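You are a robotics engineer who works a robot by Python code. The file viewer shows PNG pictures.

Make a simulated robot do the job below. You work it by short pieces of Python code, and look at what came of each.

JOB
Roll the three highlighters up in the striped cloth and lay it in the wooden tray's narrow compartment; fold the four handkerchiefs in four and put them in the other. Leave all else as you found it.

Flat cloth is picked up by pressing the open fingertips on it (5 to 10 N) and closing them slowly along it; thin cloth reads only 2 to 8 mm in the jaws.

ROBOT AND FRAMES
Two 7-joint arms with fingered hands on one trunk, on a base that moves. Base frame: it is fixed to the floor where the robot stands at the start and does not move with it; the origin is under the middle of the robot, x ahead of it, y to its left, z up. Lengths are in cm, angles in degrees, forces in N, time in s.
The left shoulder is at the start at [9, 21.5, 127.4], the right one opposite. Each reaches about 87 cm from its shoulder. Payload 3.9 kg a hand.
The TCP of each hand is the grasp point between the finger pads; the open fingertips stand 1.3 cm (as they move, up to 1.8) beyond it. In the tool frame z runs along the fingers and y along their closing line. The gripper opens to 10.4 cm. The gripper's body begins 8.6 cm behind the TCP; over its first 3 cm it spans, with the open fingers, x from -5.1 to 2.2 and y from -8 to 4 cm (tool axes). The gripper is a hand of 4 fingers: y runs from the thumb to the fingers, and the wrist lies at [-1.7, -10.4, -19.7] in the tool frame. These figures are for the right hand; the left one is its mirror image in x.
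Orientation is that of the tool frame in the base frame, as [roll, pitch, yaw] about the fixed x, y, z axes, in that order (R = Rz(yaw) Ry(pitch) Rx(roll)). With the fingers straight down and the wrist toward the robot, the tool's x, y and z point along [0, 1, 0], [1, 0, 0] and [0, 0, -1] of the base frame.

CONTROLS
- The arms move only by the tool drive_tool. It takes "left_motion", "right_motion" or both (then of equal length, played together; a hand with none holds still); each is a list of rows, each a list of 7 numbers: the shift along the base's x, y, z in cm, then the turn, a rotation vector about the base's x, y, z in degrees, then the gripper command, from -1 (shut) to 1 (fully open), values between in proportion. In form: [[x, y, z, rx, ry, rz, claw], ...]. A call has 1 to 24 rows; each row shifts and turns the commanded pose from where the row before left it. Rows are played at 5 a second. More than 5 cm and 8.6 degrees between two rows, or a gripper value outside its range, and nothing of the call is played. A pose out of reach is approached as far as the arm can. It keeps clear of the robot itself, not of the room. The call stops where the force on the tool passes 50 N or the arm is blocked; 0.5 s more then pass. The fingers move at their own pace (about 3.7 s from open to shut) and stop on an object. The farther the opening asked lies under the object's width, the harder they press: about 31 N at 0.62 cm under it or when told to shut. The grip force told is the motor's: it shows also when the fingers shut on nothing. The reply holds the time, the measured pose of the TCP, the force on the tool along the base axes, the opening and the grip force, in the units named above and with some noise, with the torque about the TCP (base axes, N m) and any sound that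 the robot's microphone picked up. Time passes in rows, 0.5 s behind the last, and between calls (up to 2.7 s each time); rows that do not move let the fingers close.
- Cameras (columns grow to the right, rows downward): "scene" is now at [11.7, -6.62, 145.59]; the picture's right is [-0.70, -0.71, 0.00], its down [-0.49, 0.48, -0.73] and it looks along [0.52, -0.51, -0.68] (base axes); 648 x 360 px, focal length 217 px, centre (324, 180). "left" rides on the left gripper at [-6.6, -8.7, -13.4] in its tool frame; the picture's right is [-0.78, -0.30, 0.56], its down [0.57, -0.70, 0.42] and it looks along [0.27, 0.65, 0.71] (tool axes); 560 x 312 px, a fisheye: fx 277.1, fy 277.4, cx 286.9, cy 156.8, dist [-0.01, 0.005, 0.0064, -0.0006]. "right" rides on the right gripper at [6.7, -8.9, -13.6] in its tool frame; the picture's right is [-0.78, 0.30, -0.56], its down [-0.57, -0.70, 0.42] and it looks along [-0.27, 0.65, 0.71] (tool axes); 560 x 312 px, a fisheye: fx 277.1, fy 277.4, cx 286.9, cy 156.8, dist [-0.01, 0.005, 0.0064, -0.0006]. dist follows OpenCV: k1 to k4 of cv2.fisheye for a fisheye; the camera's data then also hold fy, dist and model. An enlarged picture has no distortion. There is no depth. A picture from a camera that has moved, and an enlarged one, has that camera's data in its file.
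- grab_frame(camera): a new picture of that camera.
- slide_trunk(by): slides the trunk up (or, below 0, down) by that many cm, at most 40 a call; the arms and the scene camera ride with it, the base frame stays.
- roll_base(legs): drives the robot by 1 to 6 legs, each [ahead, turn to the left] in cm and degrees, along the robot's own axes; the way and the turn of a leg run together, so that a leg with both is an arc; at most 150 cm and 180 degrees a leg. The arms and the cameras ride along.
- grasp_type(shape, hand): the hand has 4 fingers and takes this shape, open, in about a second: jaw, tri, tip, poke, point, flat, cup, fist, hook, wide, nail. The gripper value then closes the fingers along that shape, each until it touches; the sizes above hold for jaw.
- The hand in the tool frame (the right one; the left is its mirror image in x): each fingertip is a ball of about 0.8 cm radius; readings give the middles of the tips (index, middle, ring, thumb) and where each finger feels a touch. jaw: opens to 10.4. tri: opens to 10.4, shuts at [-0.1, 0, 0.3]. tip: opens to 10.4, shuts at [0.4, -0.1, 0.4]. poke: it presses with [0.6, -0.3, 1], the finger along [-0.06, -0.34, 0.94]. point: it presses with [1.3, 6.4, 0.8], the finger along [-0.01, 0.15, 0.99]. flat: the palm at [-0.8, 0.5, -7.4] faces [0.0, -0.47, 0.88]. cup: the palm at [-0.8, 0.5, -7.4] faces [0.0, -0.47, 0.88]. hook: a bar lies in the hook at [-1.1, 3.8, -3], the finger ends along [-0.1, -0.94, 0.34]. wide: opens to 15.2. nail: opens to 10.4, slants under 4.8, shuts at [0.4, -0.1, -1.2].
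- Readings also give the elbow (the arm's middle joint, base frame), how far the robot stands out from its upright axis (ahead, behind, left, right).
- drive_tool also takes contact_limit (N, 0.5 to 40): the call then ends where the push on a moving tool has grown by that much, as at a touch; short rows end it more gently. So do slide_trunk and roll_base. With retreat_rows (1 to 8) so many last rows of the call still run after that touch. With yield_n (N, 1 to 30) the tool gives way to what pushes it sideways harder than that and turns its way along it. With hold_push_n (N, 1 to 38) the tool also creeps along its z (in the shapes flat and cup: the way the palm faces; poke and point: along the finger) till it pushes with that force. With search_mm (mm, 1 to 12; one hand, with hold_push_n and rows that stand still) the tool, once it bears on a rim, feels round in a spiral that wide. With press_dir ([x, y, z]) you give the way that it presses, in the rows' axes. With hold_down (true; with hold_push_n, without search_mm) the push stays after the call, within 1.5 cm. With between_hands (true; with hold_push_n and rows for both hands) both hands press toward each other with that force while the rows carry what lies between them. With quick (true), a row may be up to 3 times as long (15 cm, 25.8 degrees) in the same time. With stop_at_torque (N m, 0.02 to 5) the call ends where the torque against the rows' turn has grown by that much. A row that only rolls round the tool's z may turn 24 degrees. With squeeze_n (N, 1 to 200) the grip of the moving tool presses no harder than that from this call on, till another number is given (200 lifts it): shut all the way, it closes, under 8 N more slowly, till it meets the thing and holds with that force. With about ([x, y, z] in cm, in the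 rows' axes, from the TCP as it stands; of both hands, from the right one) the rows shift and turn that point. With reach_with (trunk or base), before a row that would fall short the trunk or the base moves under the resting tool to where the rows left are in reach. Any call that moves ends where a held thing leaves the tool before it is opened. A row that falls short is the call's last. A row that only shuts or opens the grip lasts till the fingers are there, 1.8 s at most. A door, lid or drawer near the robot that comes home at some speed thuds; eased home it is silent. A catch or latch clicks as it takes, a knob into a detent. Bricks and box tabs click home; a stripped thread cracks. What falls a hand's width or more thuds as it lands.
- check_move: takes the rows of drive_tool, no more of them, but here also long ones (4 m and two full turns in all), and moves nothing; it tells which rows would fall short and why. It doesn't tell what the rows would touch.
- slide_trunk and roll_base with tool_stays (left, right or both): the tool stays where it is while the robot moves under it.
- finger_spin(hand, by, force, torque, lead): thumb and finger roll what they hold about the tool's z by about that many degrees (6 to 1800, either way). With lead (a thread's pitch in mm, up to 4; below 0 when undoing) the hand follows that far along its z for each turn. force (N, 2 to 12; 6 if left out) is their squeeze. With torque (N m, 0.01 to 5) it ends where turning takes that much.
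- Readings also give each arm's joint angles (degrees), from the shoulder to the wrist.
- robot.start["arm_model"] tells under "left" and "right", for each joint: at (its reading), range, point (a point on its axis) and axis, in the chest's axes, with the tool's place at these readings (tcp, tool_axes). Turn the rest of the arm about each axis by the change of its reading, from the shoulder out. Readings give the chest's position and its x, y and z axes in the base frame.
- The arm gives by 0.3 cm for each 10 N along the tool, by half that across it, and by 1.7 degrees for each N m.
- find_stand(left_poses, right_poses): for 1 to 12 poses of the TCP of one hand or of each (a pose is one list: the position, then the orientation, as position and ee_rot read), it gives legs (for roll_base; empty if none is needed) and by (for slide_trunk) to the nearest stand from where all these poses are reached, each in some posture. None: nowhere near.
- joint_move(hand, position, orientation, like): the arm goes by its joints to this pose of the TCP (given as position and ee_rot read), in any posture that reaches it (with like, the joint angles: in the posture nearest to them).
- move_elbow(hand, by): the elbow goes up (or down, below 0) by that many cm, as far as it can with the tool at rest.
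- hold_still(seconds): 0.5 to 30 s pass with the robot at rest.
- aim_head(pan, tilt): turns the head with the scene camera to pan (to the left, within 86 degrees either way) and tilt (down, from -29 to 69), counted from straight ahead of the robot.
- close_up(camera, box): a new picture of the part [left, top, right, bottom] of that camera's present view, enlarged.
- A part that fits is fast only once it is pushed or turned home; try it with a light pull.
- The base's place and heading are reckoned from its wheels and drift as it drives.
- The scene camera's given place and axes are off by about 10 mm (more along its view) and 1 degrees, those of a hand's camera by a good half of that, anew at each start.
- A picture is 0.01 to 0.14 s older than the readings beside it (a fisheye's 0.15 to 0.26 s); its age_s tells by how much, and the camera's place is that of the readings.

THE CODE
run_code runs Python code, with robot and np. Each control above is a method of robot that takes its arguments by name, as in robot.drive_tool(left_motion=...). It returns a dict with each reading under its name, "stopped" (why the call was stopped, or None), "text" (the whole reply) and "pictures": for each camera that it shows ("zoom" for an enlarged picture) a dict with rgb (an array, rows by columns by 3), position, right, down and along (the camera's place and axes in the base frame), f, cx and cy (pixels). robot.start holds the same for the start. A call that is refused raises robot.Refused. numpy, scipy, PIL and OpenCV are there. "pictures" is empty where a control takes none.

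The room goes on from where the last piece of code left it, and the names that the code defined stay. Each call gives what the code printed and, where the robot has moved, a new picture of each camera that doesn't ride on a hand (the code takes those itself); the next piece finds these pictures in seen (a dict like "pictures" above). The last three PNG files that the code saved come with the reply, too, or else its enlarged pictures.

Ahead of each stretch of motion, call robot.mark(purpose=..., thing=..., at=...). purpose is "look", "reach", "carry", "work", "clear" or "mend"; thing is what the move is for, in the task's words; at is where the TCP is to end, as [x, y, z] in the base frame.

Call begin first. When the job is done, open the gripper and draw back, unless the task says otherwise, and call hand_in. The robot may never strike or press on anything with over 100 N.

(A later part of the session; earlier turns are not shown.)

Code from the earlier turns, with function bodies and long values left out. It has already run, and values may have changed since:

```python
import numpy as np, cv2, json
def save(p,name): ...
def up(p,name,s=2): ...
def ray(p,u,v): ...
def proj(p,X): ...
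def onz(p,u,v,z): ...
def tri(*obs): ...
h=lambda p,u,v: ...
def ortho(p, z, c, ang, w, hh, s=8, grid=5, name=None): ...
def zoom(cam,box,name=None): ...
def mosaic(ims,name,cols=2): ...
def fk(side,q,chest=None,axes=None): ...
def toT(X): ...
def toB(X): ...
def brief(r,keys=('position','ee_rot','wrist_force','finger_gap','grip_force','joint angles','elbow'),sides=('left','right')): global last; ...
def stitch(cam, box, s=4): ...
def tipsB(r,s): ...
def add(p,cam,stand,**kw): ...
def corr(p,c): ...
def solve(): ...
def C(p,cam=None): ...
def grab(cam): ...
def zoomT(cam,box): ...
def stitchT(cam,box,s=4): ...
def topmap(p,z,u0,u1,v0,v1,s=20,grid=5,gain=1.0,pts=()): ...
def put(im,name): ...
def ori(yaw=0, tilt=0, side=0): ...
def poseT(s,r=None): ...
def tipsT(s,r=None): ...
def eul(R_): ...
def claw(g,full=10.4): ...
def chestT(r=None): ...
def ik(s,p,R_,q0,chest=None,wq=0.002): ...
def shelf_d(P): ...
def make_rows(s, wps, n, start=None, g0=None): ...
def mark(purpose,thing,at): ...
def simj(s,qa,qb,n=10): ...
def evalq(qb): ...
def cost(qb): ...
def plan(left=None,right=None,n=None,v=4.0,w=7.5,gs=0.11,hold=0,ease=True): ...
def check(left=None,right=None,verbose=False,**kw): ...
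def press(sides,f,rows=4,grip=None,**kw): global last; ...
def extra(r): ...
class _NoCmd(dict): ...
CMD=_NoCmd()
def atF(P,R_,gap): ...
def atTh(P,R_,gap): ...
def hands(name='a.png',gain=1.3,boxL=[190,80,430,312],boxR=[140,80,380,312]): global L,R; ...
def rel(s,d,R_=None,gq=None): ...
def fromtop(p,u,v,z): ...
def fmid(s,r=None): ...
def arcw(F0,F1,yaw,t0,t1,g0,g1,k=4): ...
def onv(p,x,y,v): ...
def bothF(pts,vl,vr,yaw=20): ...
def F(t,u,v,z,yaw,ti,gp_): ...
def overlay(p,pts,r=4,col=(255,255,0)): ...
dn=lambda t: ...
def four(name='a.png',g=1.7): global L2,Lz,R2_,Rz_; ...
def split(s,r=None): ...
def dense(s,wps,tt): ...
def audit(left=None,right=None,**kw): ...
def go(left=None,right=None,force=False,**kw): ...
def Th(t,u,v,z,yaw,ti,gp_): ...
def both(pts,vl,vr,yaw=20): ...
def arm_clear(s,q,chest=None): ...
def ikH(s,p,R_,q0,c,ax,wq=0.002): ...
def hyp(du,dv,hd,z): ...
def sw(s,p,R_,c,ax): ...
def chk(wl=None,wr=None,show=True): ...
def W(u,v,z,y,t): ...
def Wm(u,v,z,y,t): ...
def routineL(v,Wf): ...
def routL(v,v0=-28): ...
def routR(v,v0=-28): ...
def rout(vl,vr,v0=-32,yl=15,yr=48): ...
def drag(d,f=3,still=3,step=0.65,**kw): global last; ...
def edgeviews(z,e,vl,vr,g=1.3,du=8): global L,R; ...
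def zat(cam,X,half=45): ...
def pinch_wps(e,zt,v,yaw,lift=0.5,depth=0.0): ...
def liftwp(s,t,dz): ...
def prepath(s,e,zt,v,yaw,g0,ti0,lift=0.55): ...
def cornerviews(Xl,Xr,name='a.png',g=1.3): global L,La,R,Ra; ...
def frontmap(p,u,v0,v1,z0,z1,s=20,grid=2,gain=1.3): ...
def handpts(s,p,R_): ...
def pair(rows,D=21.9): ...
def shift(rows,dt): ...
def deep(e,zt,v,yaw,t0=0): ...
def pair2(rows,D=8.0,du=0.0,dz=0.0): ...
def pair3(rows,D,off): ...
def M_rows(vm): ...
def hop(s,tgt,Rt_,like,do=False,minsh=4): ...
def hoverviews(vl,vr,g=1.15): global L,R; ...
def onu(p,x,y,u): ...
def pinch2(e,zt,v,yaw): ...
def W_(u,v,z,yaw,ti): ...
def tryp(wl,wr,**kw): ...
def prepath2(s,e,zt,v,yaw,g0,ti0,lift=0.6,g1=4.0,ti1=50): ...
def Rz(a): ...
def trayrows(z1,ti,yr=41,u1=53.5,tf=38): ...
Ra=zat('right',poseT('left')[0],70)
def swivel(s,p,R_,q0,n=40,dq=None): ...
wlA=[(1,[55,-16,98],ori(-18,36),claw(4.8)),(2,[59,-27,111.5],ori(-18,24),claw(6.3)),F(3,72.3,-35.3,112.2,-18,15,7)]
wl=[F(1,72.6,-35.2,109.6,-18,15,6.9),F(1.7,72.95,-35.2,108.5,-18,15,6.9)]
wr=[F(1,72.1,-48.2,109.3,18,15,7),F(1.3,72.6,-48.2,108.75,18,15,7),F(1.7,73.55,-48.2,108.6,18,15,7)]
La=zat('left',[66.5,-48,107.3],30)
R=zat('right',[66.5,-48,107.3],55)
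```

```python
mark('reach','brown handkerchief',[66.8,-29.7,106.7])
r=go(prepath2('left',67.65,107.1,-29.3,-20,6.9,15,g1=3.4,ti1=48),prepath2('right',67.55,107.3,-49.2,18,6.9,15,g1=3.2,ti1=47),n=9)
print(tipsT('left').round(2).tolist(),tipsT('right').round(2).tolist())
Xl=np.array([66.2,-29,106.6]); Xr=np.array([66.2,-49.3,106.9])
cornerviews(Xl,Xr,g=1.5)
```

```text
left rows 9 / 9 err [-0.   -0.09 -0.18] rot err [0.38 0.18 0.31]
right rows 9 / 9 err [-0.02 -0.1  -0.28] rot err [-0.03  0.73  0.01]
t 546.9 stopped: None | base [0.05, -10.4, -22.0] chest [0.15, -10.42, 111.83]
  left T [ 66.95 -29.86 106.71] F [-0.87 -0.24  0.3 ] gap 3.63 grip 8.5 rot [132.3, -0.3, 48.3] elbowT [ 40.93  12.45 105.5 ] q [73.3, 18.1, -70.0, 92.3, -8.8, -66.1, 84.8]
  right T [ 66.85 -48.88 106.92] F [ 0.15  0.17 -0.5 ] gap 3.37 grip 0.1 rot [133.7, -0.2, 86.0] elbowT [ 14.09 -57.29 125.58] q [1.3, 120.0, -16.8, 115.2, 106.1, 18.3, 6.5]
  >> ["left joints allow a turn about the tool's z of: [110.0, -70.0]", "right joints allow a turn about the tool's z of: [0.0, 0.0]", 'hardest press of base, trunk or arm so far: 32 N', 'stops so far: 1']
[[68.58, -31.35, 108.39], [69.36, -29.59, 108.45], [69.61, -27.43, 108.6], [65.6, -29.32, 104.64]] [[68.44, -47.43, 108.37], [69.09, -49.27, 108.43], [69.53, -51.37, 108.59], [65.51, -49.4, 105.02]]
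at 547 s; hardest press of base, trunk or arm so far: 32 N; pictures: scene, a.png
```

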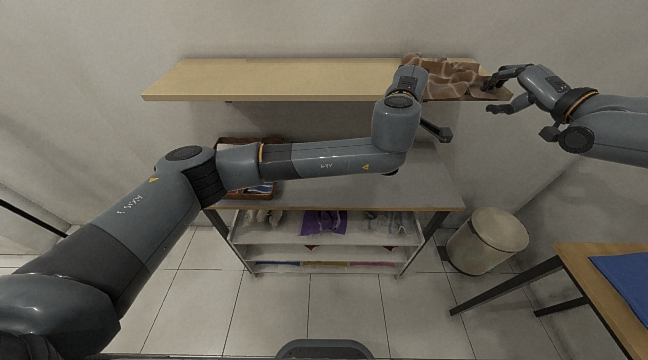

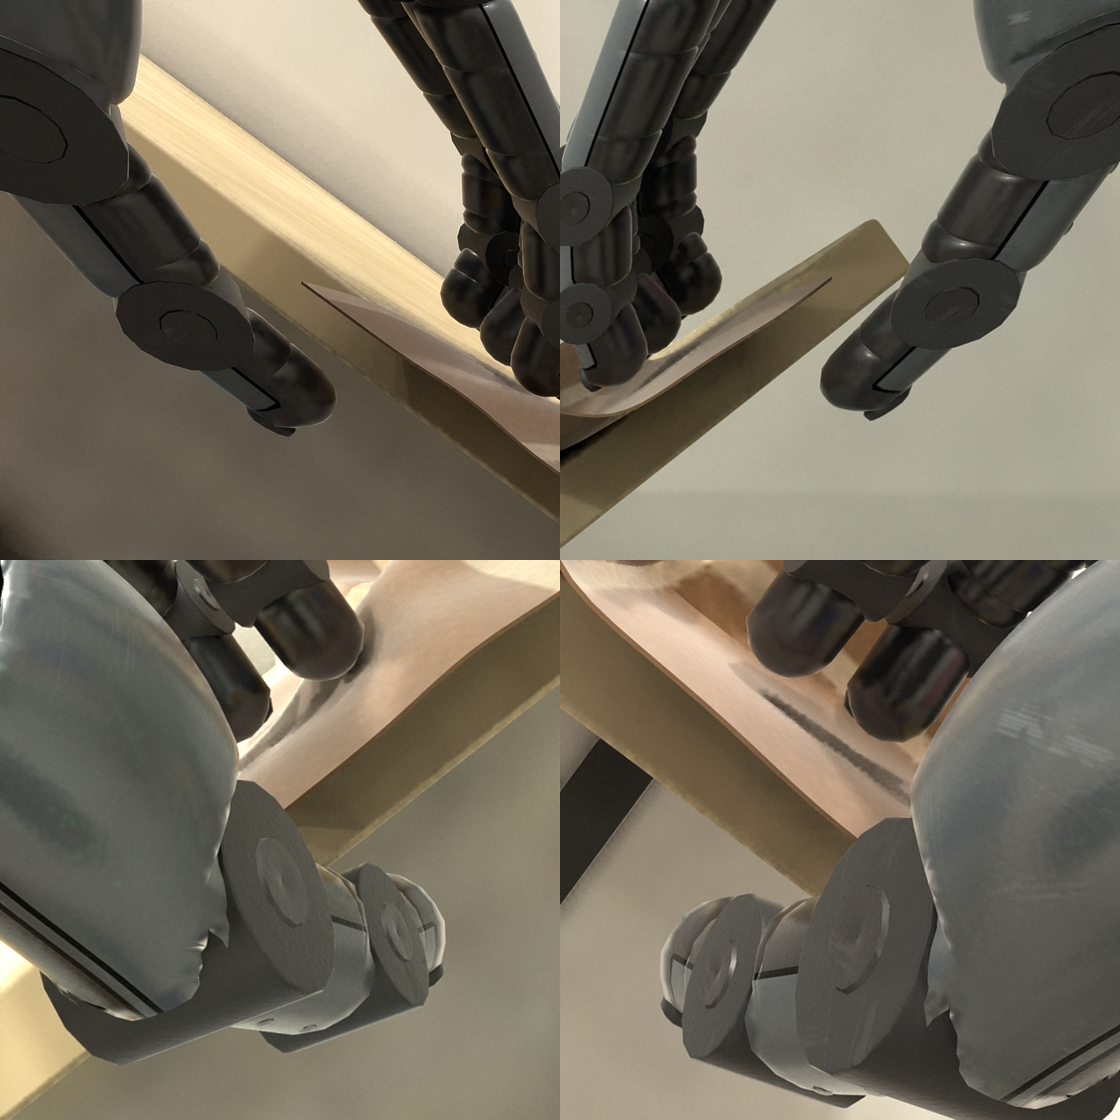

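```python
print('R corner',onv(La,270,280,-50.9).round(2),'R thumb',onv(La,297,378,-49.7).round(2),'L corner',onv(Ra,303,283,-27.9).round(2),'L thumb',onv(Ra,293,385,-29.3).round(2))
def pinch3(e,zt,v,yaw,b=1.1):
    return [Th(.8,e-b-.05,v,zt-1.9,yaw,47,3.0),Th(2,e-b,v,zt-0.5,yaw,44,1.4),Th(3,e-b-.05,v,zt+0.35,yaw,42,0)]
r=go(pinch3(67.65,107.1,-29.3,-20,1.1),pinch3(67.55,107.3,-49.2,18,1.0),n=12,hold=3,squeeze_n=15)
print(tipsT('left').round(2).tolist(),tipsT('right').round(2).tolist())
cornerviews(poseT('left')[0],poseT('right')[0],g=1.5)
```

```text
R corner [ 66.08 -50.9  107.1 ] R thumb [ 65.86 -49.7  104.87] L corner [ 65.77 -27.9  106.94] L thumb [ 65.63 -29.3  104.9 ]
left rows 15 / 15 err [0.08 0.02 0.06] rot err [-0.25  0.2  -0.19]
right rows 15 / 15 err [0.   0.04 0.09] rot err [ 0.15 -0.48  0.01]
t 550.4 stopped: None | base [0.05, -10.4, -22.0] chest [0.13, -10.4, 111.83]
  left T [ 67.   -29.43 108.29] F [-0.39 -0.37  1.3 ] gap 0.0 grip 15.2 rot [138.1, 0.3, 47.8] elbowT [ 41.19  12.33 106.9 ] q [75.5, 18.5, -66.2, 93.5, 1.6, -67.8, 78.6]
  right T [ 66.93 -49.02 108.52] F [ 0.91  0.15 -0.1 ] gap 0.0 grip 14.5 rot [137.5, 0.0, 86.0] elbowT [ 13.82 -56.86 126.41] q [4.1, 121.7, -17.6, 114.2, 99.6, 12.9, 15.1]
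  >> ['left_mean force: [-0.44, -0.13, 1.27]', 'right_mean force: [0.66, -0.11, -0.43]', "left joints allow a turn about the tool's z of: [70.0, -70.0]", "right joints allow a turn about the tool's z of: [0.0, 0.0]", 'hardest press of base, trunk or arm so far: 32 N', 'stops so far: 1']
[[67.18, -30.3, 108.23], [67.69, -28.48, 108.13], [68.0, -26.73, 108.27], [66.58, -29.28, 107.33]] [[67.18, -48.16, 108.46], [67.87, -49.88, 108.41], [67.81, -51.78, 108.5], [66.67, -49.2, 107.66]]
at 551 s; hardest press of base, trunk or arm so far: 32 N; pictures: scene, a.png
```

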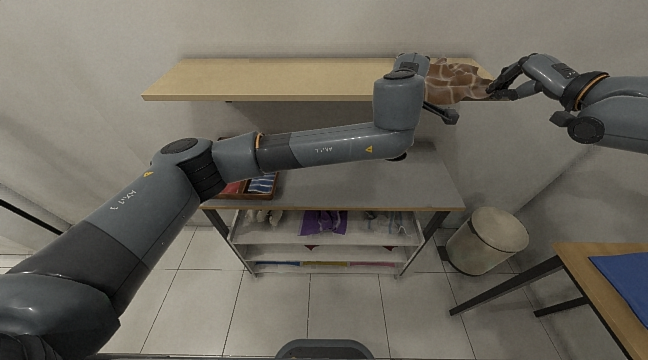

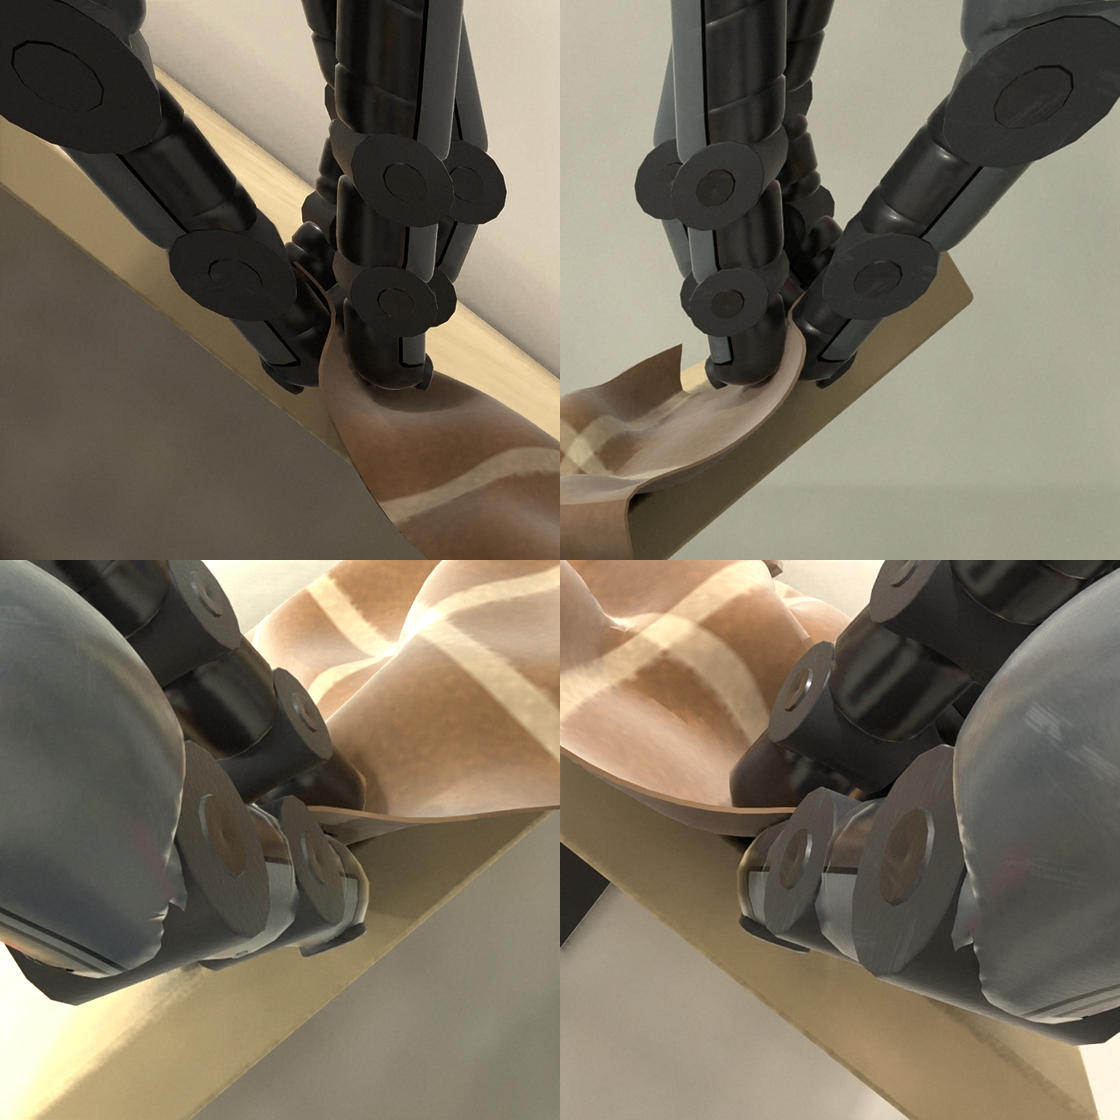

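```python
U=56.2
lift=[(1,65.6,-28.8,113,0,-20,44,18,44),(3,61.5,-25,132,0,-20,46,20,46)]
down=[(4,58.5,-26,123,0,-19,47,23,54),(5,56.3,-29,107,2,-15,48,28,70),(5.5,U,-33,100.3,12,-12,50,32,78),(6,U,-33,98.3,35,-7,50,38,80),(6.5,U,-32,97.7,60,-2,50,44,80),(7,U,-30,97.4,86,3,50,48,80)]
lay=[(7.5,U,-26,95.3,92,6,48,50,73),(8.5,U,-15,87.5,92,11,44,50,57),(9.5,U,-3,81.8,92,15,40,50,45),(10.5,U,-11,83,90,15,37,52,40),(11.5,57,-21,77,90,15,27,58,27)]
tryp(*pair(lift,21.2),v=3); tryp(*pair(lift+down,21.2),v=3.6,w=6.5); tryp(*pair(lift+down+lay,21.2),v=3.6,w=6.5)
```

```text
OK
OK
OK
at 551 s; hardest press of base, trunk or arm so far: 32 N; pictures: scene
```

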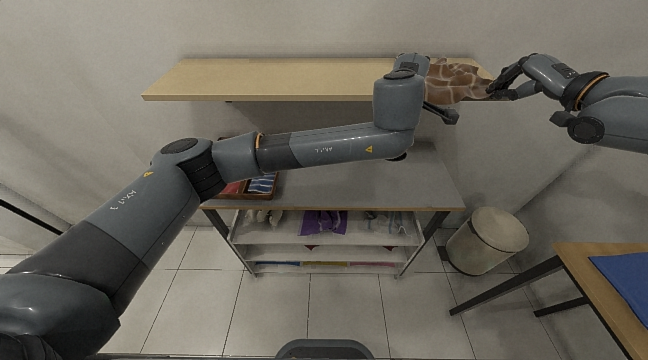

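```python
mark('carry','brown handkerchief',[61.5,-25,132])
wl,wr=pair(lift,21.2); wr[0]=(1,[65.7,-49.0,113.3],wr[0][2],None)
r=go(wl,wr,v=3)
ONSHELF=False
S=grab('scene'); L=grab('left'); R=grab('right')
mosaic([frontmap(p,62.3,-52,-18,102,136,s=12,gain=1.5) for p in (S,L,R)],'b.png',3)
mosaic([np.clip(x['rgb']*1.3,0,255).astype(np.uint8) for x in (L,R)],'a.png')
```

```text
left rows 10 / 10 err [0.01 0.03 0.01] rot err [ 0.09 -0.35  0.01]
right rows 10 / 10 err [-0.03 -0.01  0.04] rot err [-0.26  0.44  0.01]
t 552.9 stopped: None | base [0.05, -10.4, -22.0] chest [0.12, -10.42, 111.76]
  left T [ 61.51 -24.97 132.01] F [-0.96 -0.28  0.1 ] gap 0.0 grip 15.2 rot [133.7, -0.2, 48.0] elbowT [ 41.65  12.76 118.2 ] q [94.0, 25.0, -47.7, 100.5, 22.8, -81.6, 64.4]
  right T [ 61.77 -46.21 132.44] F [ 0.61  0.36 -0.6 ] gap 0.0 grip 15.4 rot [134.5, 0.1, 88.0] elbowT [  7.82 -50.55 133.69] q [25.3, 142.7, -29.0, 104.9, 42.2, 25.0, 93.0]
  >> ["left joints allow a turn about the tool's z of: [140.0, -60.0]", "right joints allow a turn about the tool's z of: [20.0, -90.0]", 'hardest press of base, trunk or arm so far: 32 N', 'stops so far: 1']
at 553 s; hardest press of base, trunk or arm so far: 32 N; pictures: scene, b.png, a.png
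```

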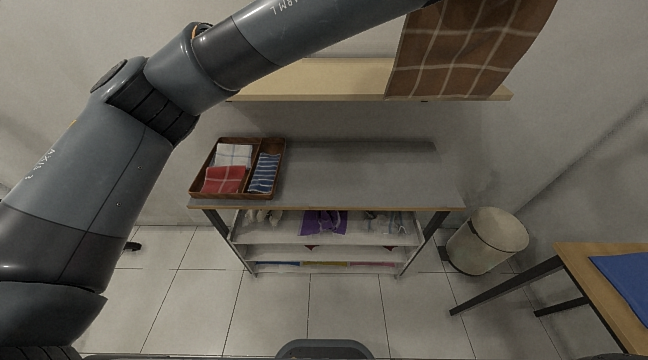

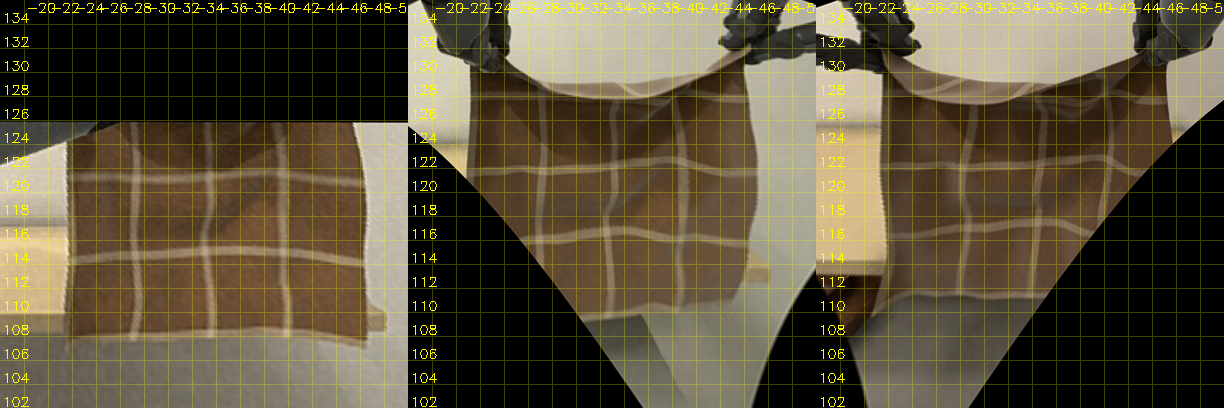

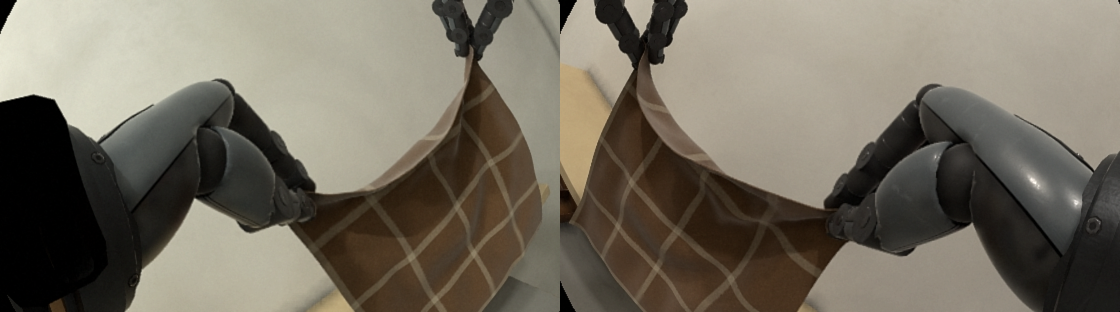

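```python
U=55.4
down=[(1,58.5,-26,123,0,-19,47,23,54),(2,56,-29,107,2,-15,48,28,70),(2.5,U,-33,99.5,12,-12,50,32,78),(3,U,-33,97.9,35,-7,50,38,80),(3.5,U,-32,97.6,60,-2,50,44,80),(4,U,-30,97.5,85,3,50,48,80)]
wl,wr=pair(down,21.8)
mark('carry','brown handkerchief',[U,-30,97.5])
r=go(wl,wr,v=3.4,w=6.5)
S=zoomT('scene',[340,100,460,230]); 
Lz=zoomT('left',[270,90,520,312])
mosaic([np.clip(Lz['rgb']*1.8,0,255).astype(np.uint8),np.clip(S['rgb']*1.5,0,255).astype(np.uint8)],'a.png')
mosaic([topmap(S,74.5,50,86,-44,-18,s=20,grid=2,gain=1.6),topmap(Lz,74.4,50,86,-44,-18,s=20,grid=2,gain=1.8)],'c.png')
```

```text
left rows 21 / 21 err [ 0.1   0.04 -0.1 ] rot err [-0.02  0.3   0.11]
right rows 21 / 21 err [ 0.03  0.05 -0.1 ] rot err [ 0.49  0.1  -0.1 ]
t 559.0 stopped: None | base [0.05, -10.4, -22.0] chest [0.15, -10.4, 111.8]
  left T [ 55.5  -29.96  97.4 ] F [ 3.27 -0.08  0.5 ] gap 0.0 grip 15.4 rot [130.3, 0.0, 71.1] elbowT [ 38.39   4.85 101.39] q [70.3, 1.3, -85.4, 90.2, -17.7, -105.8, 98.3]
  right T [ 77.45 -31.85  97.8 ] F [-3.38 -0.18 -0.7 ] gap 0.0 grip 15.3 rot [99.7, -0.4, 115.9] elbowT [ 34.78 -50.55 109.8 ] q [69.7, 59.6, -105.0, 69.9, 78.1, 71.4, 22.6]
  >> ["left joints allow a turn about the tool's z of: [180.0, -30.0]", "right joints allow a turn about the tool's z of: [90.0, -60.0]", 'hardest press of base, trunk or arm so far: 32 N', 'stops so far: 1']
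at 559 s; hardest press of base, trunk or arm so far: 32 N; pictures: scene, a.png, c.png
```

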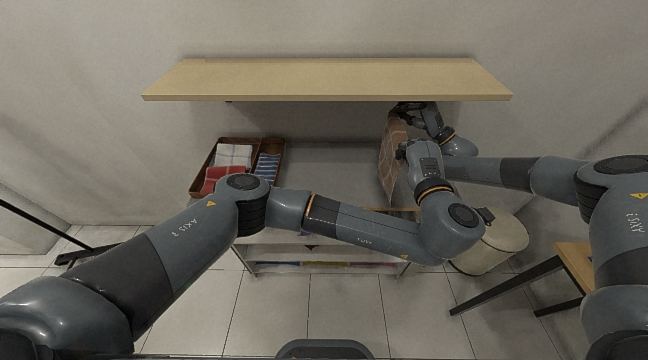

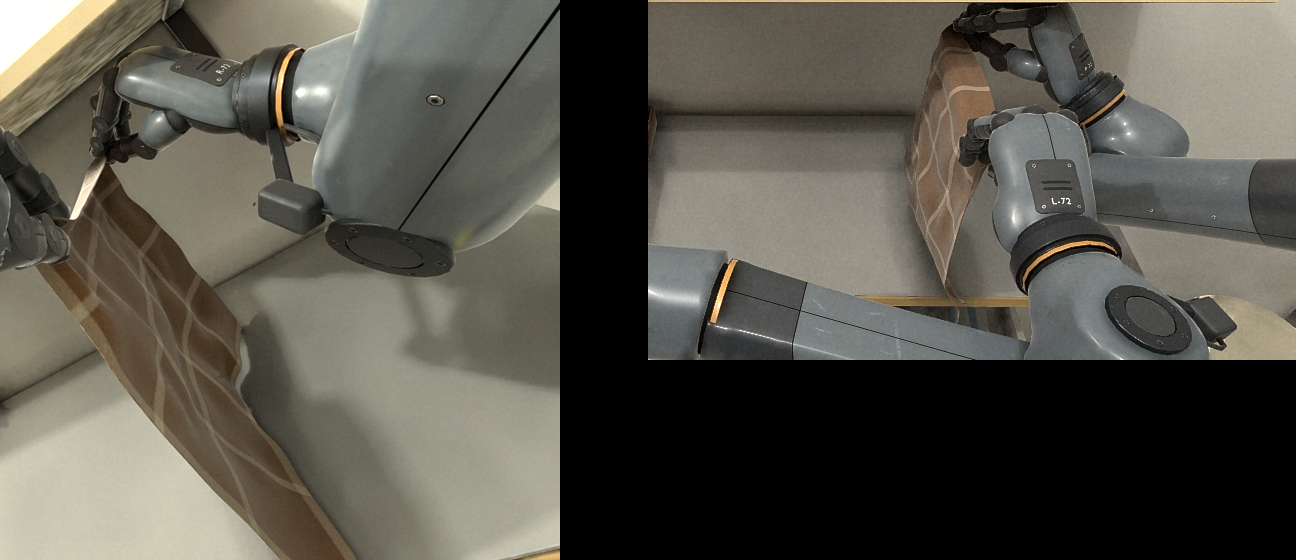

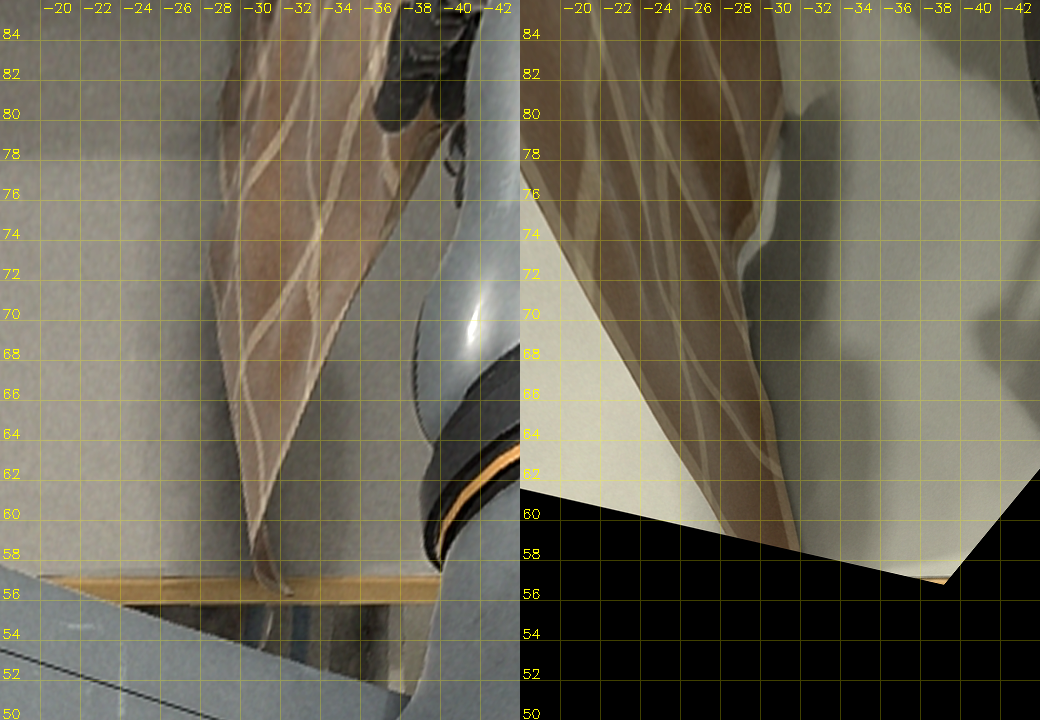

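```python
mark('work','brown handkerchief',[55.4,-3,81.8])
r=robot.move_elbow(hand='right',by=-15); brief(r,sides=['right']); CMD.clear(); extra(r)
U=55.5
rows=[(.5,U,-26,95.3,90,6,48,50,73),(1.5,U,-15,87.5,90,11,44,50,57),(2.5,U,-3,81.8,90,15,40,50,45)]
wl,wr=pair(rows,21.3)
r=go(wl,wr,v=2.6,w=6)
S=zoomT('scene',[280,135,410,230]); 
L=zoomT('left',[330,40,560,280]); Lf=grab('left'); R=grab('right')
La=zat('left',poseT('right')[0]); Lp=zat('left',poseT('left')[0],60)
mosaic([np.clip(x['rgb']*1.6,0,255).astype(np.uint8) for x in (Lp,La)],'a.png')
mosaic([topmap(S,74.4,50,84,-28,2,s=21,grid=2,gain=1.8),topmap(L,74.4,50,84,-28,2,s=21,grid=2,gain=1.8)],'c.png')
```

```text
t 561.6 stopped: None | base [0.05, -10.4, -22.0] chest [0.15, -10.41, 111.76]
  right T [ 77.44 -31.84  97.9 ] F [-3.06 -0.16 -0.7 ] gap 0.0 grip 15.1 rot [99.8, 0.0, 116.2] elbowT [ 30.01 -47.31  95.1 ] q [34.8, 40.4, -31.9, 57.7, 8.8, 53.8, 49.9]
  >> ['hardest press of base, trunk or arm so far: 32 N', 'stops so far: 1']
left rows 14 / 14 err [-0.06  0.06  0.03] rot err [ 0.17 -0.26 -0.29]
right rows 14 / 14 err [ 0.06  0.   -0.03] rot err [0.06 0.08 0.01]
t 565.0 stopped: None | base [0.05, -10.4, -22.0] chest [0.15, -10.4, 111.78]
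  left T [55.44 -2.94 81.83] F [-0.09 -0.04  0.6 ] gap 0.0 grip 14.9 rot [139.7, -0.1, 82.7] elbowT [33.08 27.07 97.9 ] q [49.3, 41.9, -94.7, 116.0, -25.5, -102.5, 113.4]
  right T [77.16 -3.   82.17] F [ 0.07 -0.19 -0.5 ] gap 0.0 grip 15.3 rot [135.0, -0.1, 118.0] elbowT [ 34.85 -37.16  94.5 ] q [46.6, 22.3, -56.8, 57.5, -3.1, 12.9, 54.3]
  >> ["left joints allow a turn about the tool's z of: [140.0, -70.0]", "right joints allow a turn about the tool's z of: [40.0, -40.0]", 'hardest press of base, trunk or arm so far: 32 N', 'stops so far: 1']
at 565 s; hardest press of base, trunk or arm so far: 32 N; pictures: scene, a.png, c.png
```

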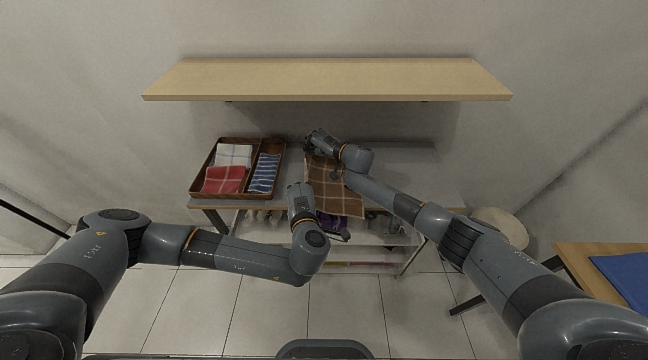

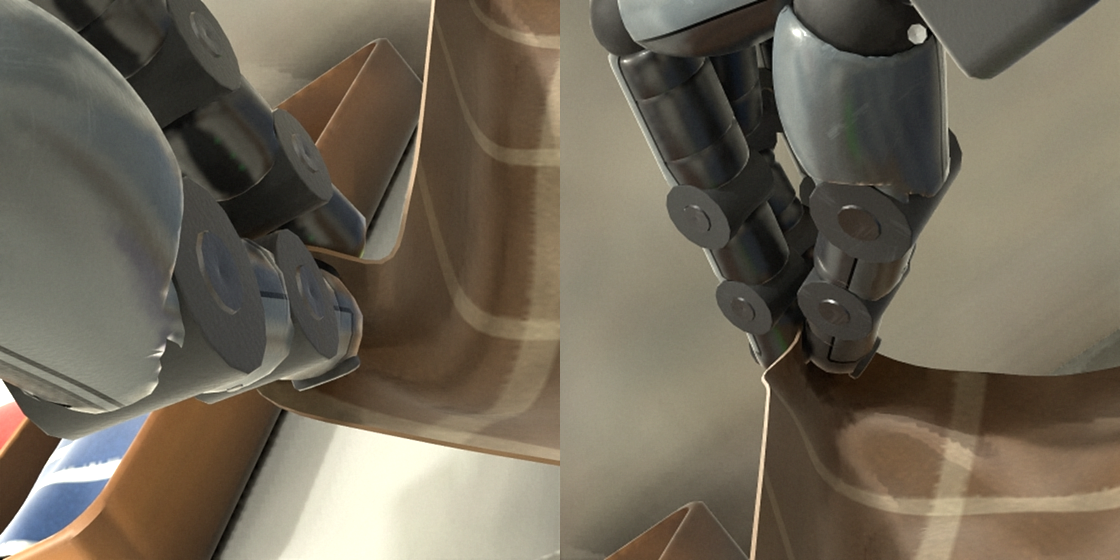

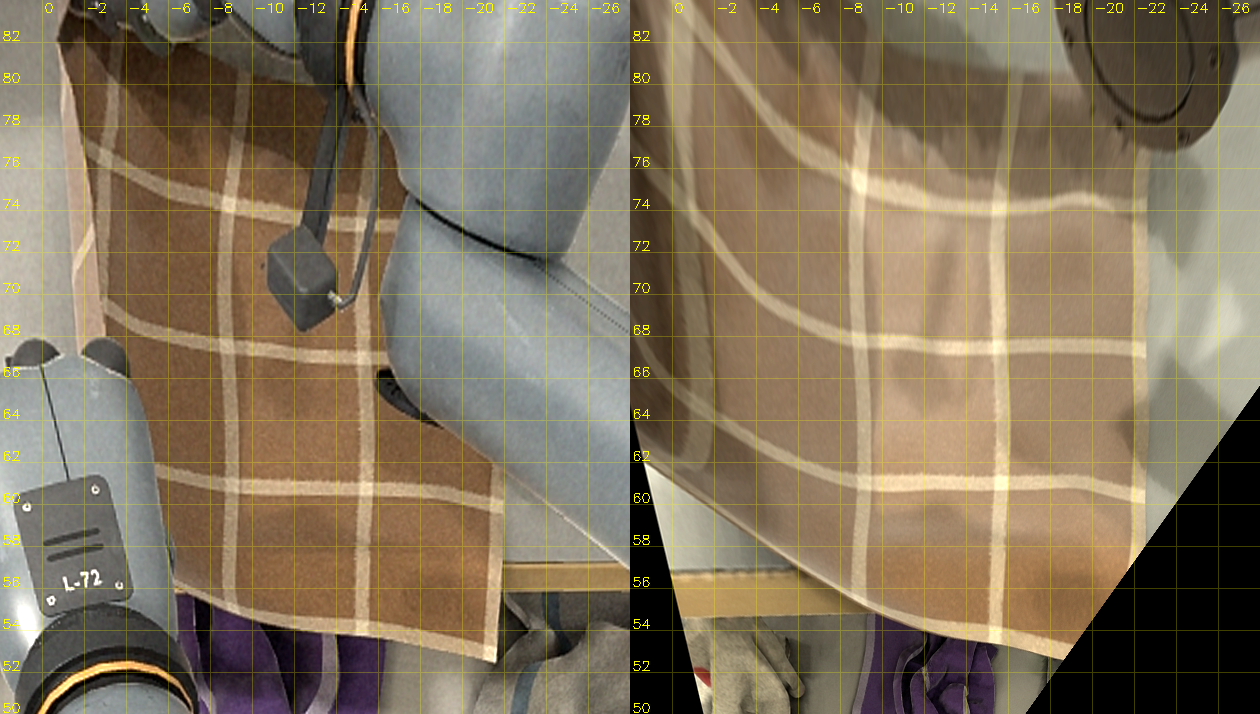

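```python
U=56.55
rows=[(1,56.0,-15,88.5,91,11,44,50,58),(2,U,-25,96.3,92,6,48,50,75),(2.35,U,-28.5,97.5,92,4,49,49,80)]
wl,wr=pair(rows,21.3)
mark('mend','brown handkerchief',[U,-28.5,97.5])
r=go(wl,wr,v=3.0,w=6,quiet=True)
rows=[(.5,U,-24.8,95.3,93,6,48,50,73),(1.5,U,-14.5,87.7,93,11,44,50,57),(2.5,U,-3.3,81.8,93,15,40,50,45)]
wl,wr=pair(rows,21.3)
mark('work','brown handkerchief',[U,-3.3,81.8])
r=go(wl,wr,v=2.6,w=6)
S=zoomT('scene',[280,135,410,230]); 
L=zoomT('left',[330,40,560,280])
mosaic([topmap(S,74.4,50,84,-28,2,s=21,grid=2,gain=1.8),topmap(L,74.4,50,84,-28,2,s=21,grid=2,gain=1.8)],'c.png')
```

```text
>> ["left joints allow a turn about the tool's z of: [190.0, -30.0]", "right joints allow a turn about the tool's z of: [50.0, -30.0]", 'hardest press of base, trunk or arm so far: 32 N', 'stops so far: 1']
left rows 13 / 13 err [-0.1   0.02  0.01] rot err [-0.26 -0.17  0.21]
right rows 13 / 13 err [ 0.05  0.2  -0.02] rot err [0.14 0.01 0.11]
t 572.0 stopped: None | base [0.05, -10.4, -22.0] chest [0.14, -10.4, 111.8]
  left T [56.45 -3.28 81.81] F [ 0.02 -0.32  0.3 ] gap 0.0 grip 14.8 rot [139.9, 0.3, 83.2] elbowT [33.44 26.45 97.99] q [50.0, 40.9, -94.1, 114.2, -24.1, -101.9, 114.0]
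  right T [78.17 -1.99 82.18] F [-0.17 -0.39 -0.5 ] gap 0.0 grip 15.1 rot [134.9, -0.1, 118.1] elbowT [ 35.67 -35.42  94.99] q [48.9, 19.4, -57.3, 52.2, -2.1, 14.7, 53.7]
  >> ["left joints allow a turn about the tool's z of: [140.0, -70.0]", "right joints allow a turn about the tool's z of: [30.0, -30.0]", 'hardest press of base, trunk or arm so far: 32 N', 'stops so far: 1']
at 572 s; hardest press of base, trunk or arm so far: 32 N; pictures: scene, c.png
```

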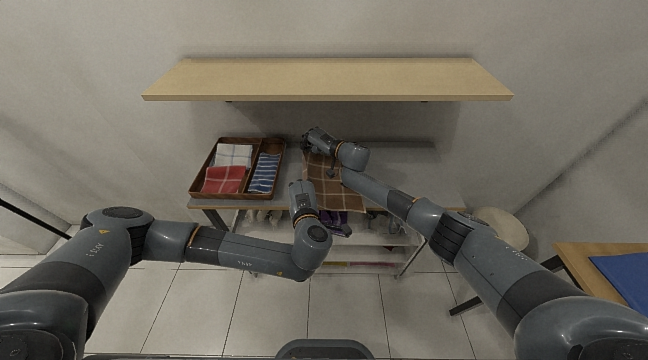

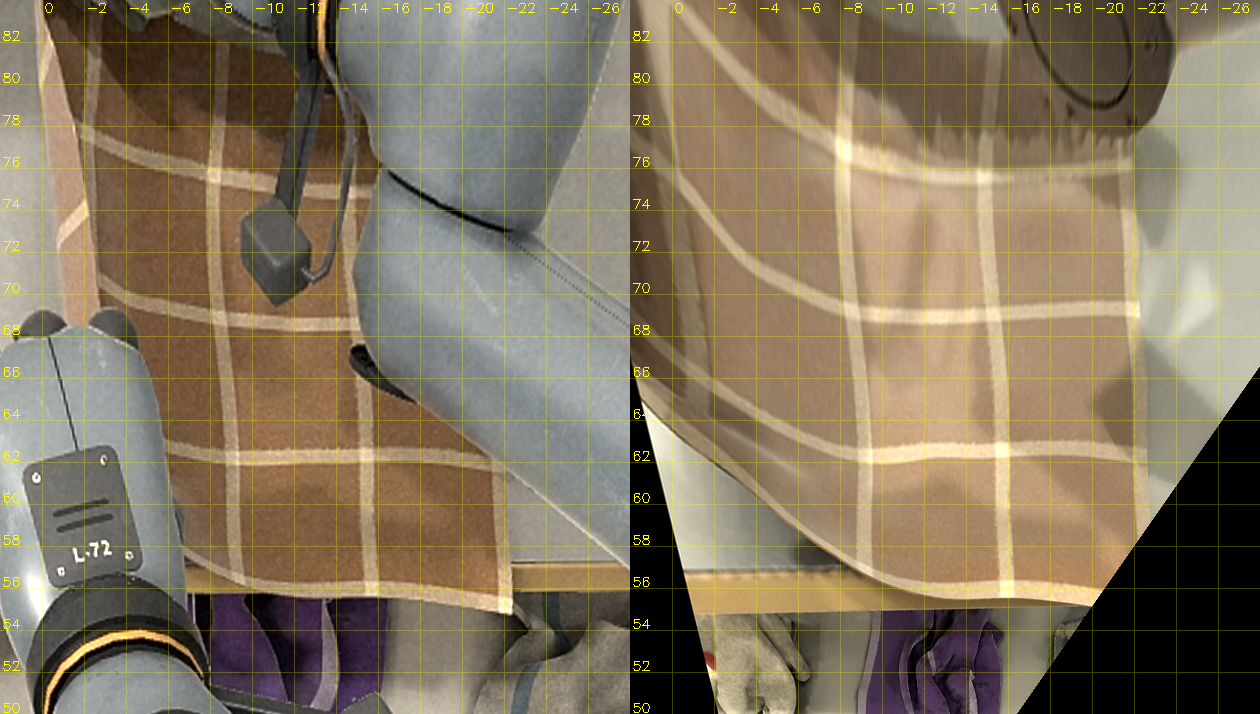

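```python
wl=[(1,[56.5,-9.6,83.0],ori(15,37),None),(2,[56.6,-15.8,81.0],ori(15,32),None),(3,[56.7,-20.0,76.9],ori(15,27),None)]
wr=[(1,[78.2,-8.5,83.3],ori(52,40),None),(2,[78.3,-14.8,81.3],ori(55,33),None),(3,[78.4,-19.0,77.1],ori(58,27),None)]
mark('work','brown handkerchief',[56.7,-20,77])
r=go(wl,wr,v=2.1,w=5)
S=zoomT('scene',[290,135,420,230]); 
L=zoomT('left',[200,60,420,300]); R=grab('right')
La=zat('left',poseT('right')[0],60)
mosaic([np.clip(x['rgb']*1.6,0,255).astype(np.uint8) for x in (La,L)],'a.png')
mosaic([topmap(S,74.5,50,84,-28,-2,s=22,grid=2,gain=1.8),topmap(L,74.5,50,84,-28,-2,s=22,grid=2,gain=1.8)],'c.png')
```

```text
left rows 11 / 11 err [ 0.01 -0.04  0.03] rot err [ 0.22 -0.05 -0.29]
right rows 11 / 11 err [ 0.02 -0.05 -0.02] rot err [-0.28 -0.06 -0.19]
t 574.6 stopped: None | base [0.05, -10.4, -22.0] chest [0.13, -10.41, 111.78]
  left T [ 56.71 -20.04  76.93] F [0.54 0.   0.4 ] gap 0.0 grip 14.5 rot [152.9, -0.2, 82.7] elbowT [34.88 11.06 94.09] q [52.3, 9.3, -88.7, 86.9, -9.0, -99.5, 109.6]
  right T [ 78.42 -19.05  77.08] F [-0.13  0.06  0.1 ] gap 0.0 grip 15.2 rot [153.2, 0.2, 125.8] elbowT [ 37.93 -41.31 101.51] q [60.7, 35.2, -85.5, 39.0, -1.3, 37.7, 73.9]
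  >> ["left joints allow a turn about the tool's z of: [130.0, -40.0]", "right joints allow a turn about the tool's z of: [70.0, -10.0]", 'hardest press of base, trunk or arm so far: 32 N', 'stops so far: 1']
at 575 s; hardest press of base, trunk or arm so far: 32 N; pictures: scene, a.png, c.png
```

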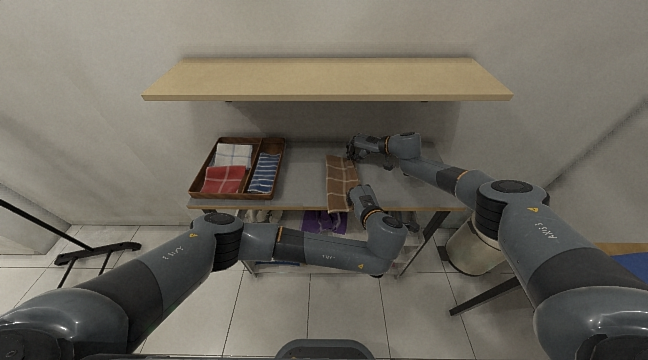

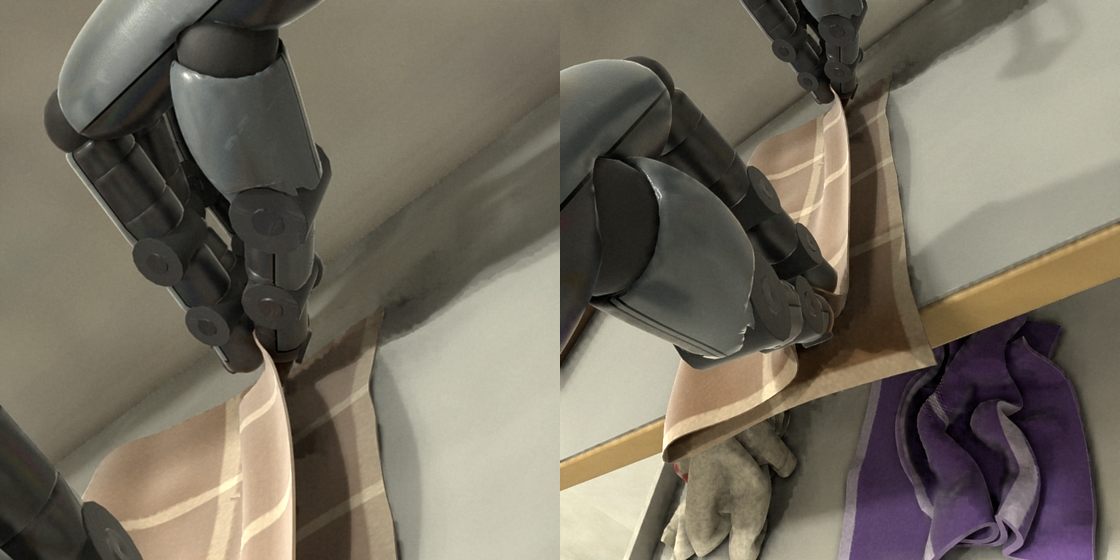

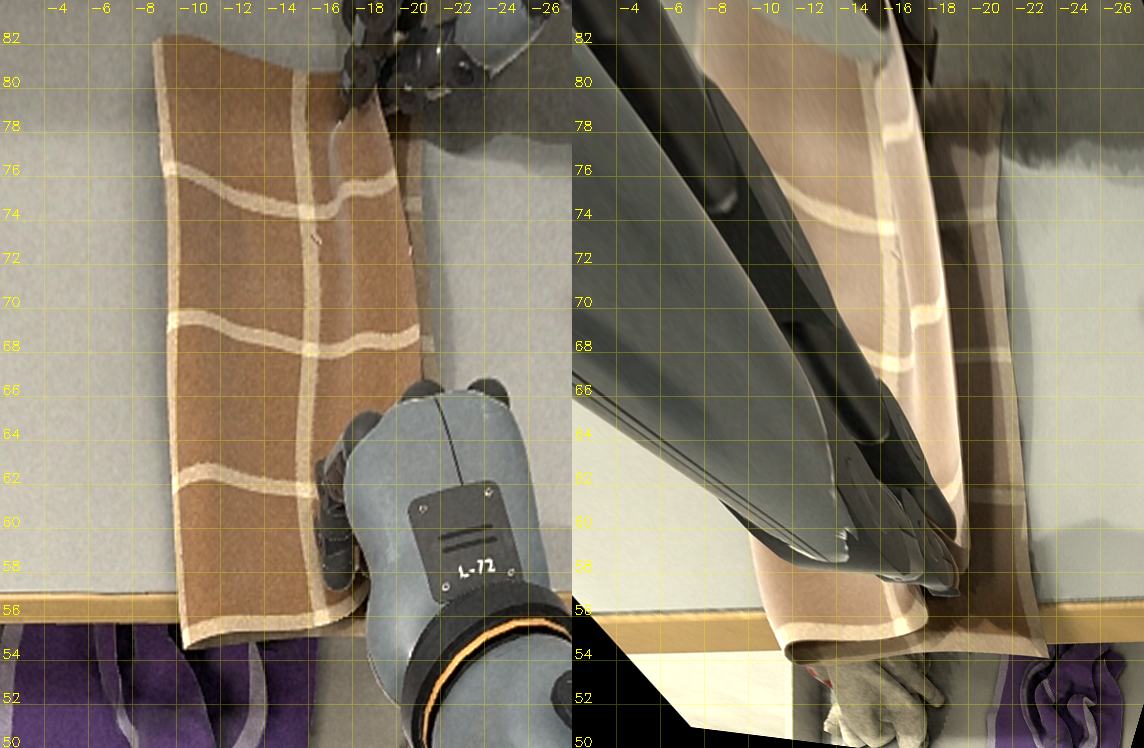

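```python
mark('clear','brown handkerchief',[55.5,-22,82])
wl=[(1,[56.7,-20.2,76.9],ori(15,27),claw(1.8)),(2,[56.5,-21.3,78.2],ori(15,27),claw(3.0)),(3,[55.5,-21.5,82],ori(8,30),claw(3.4))]
wr=[(1,[78.5,-19.1,77.1],ori(58,27),claw(1.8)),(2,[78.4,-20.2,78.4],ori(58,27),claw(3.0)),(3,[76.5,-23.5,82.5],ori(54,30),claw(3.4))]
r=go(wl,wr,v=2.0,w=5,gs=0.1)
S=zoomT('scene',[290,135,420,230]); 
L=zoomT('left',[190,40,430,300]); R=grab('right')
mosaic([np.clip(x['rgb']*1.4,0,255).astype(np.uint8) for x in (L,R)],'a.png')
mosaic([topmap(S,74.5,50,84,-28,-2,s=22,grid=2,gain=1.8),topmap(L,74.5,50,84,-28,-2,s=22,grid=2,gain=1.8)],'c.png')
```

```text
left rows 10 / 10 err [-0.   -0.02 -0.03] rot err [-0.33  0.16  0.31]
right rows 10 / 10 err [ 0.01 -0.05 -0.02] rot err [ 0.14  0.02 -0.19]
t 577.1 stopped: None | base [0.05, -10.4, -22.0] chest [0.15, -10.42, 111.76]
  left T [ 55.5  -21.52  81.97] F [-0.59 -0.13  0.  ] gap 3.29 grip 0.1 rot [150.2, 0.3, 76.3] elbowT [36.4  12.13 95.9 ] q [56.3, 12.3, -88.7, 96.0, -9.6, -100.8, 106.1]
  right T [ 76.51 -23.55  82.48] F [ 0.43  0.28 -0.6 ] gap 3.4 grip 0.1 rot [149.9, -0.1, 121.8] elbowT [ 34.61 -48.8  104.2 ] q [57.2, 51.9, -78.7, 61.2, -3.3, 30.2, 76.2]
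  >> ["left joints allow a turn about the tool's z of: [120.0, -40.0]", "right joints allow a turn about the tool's z of: [190.0, -40.0]", 'hardest press of base, trunk or arm so far: 32 N', 'stops so far: 1']
at 577 s; hardest press of base, trunk or arm so far: 32 N; pictures: scene, a.png, c.png
```

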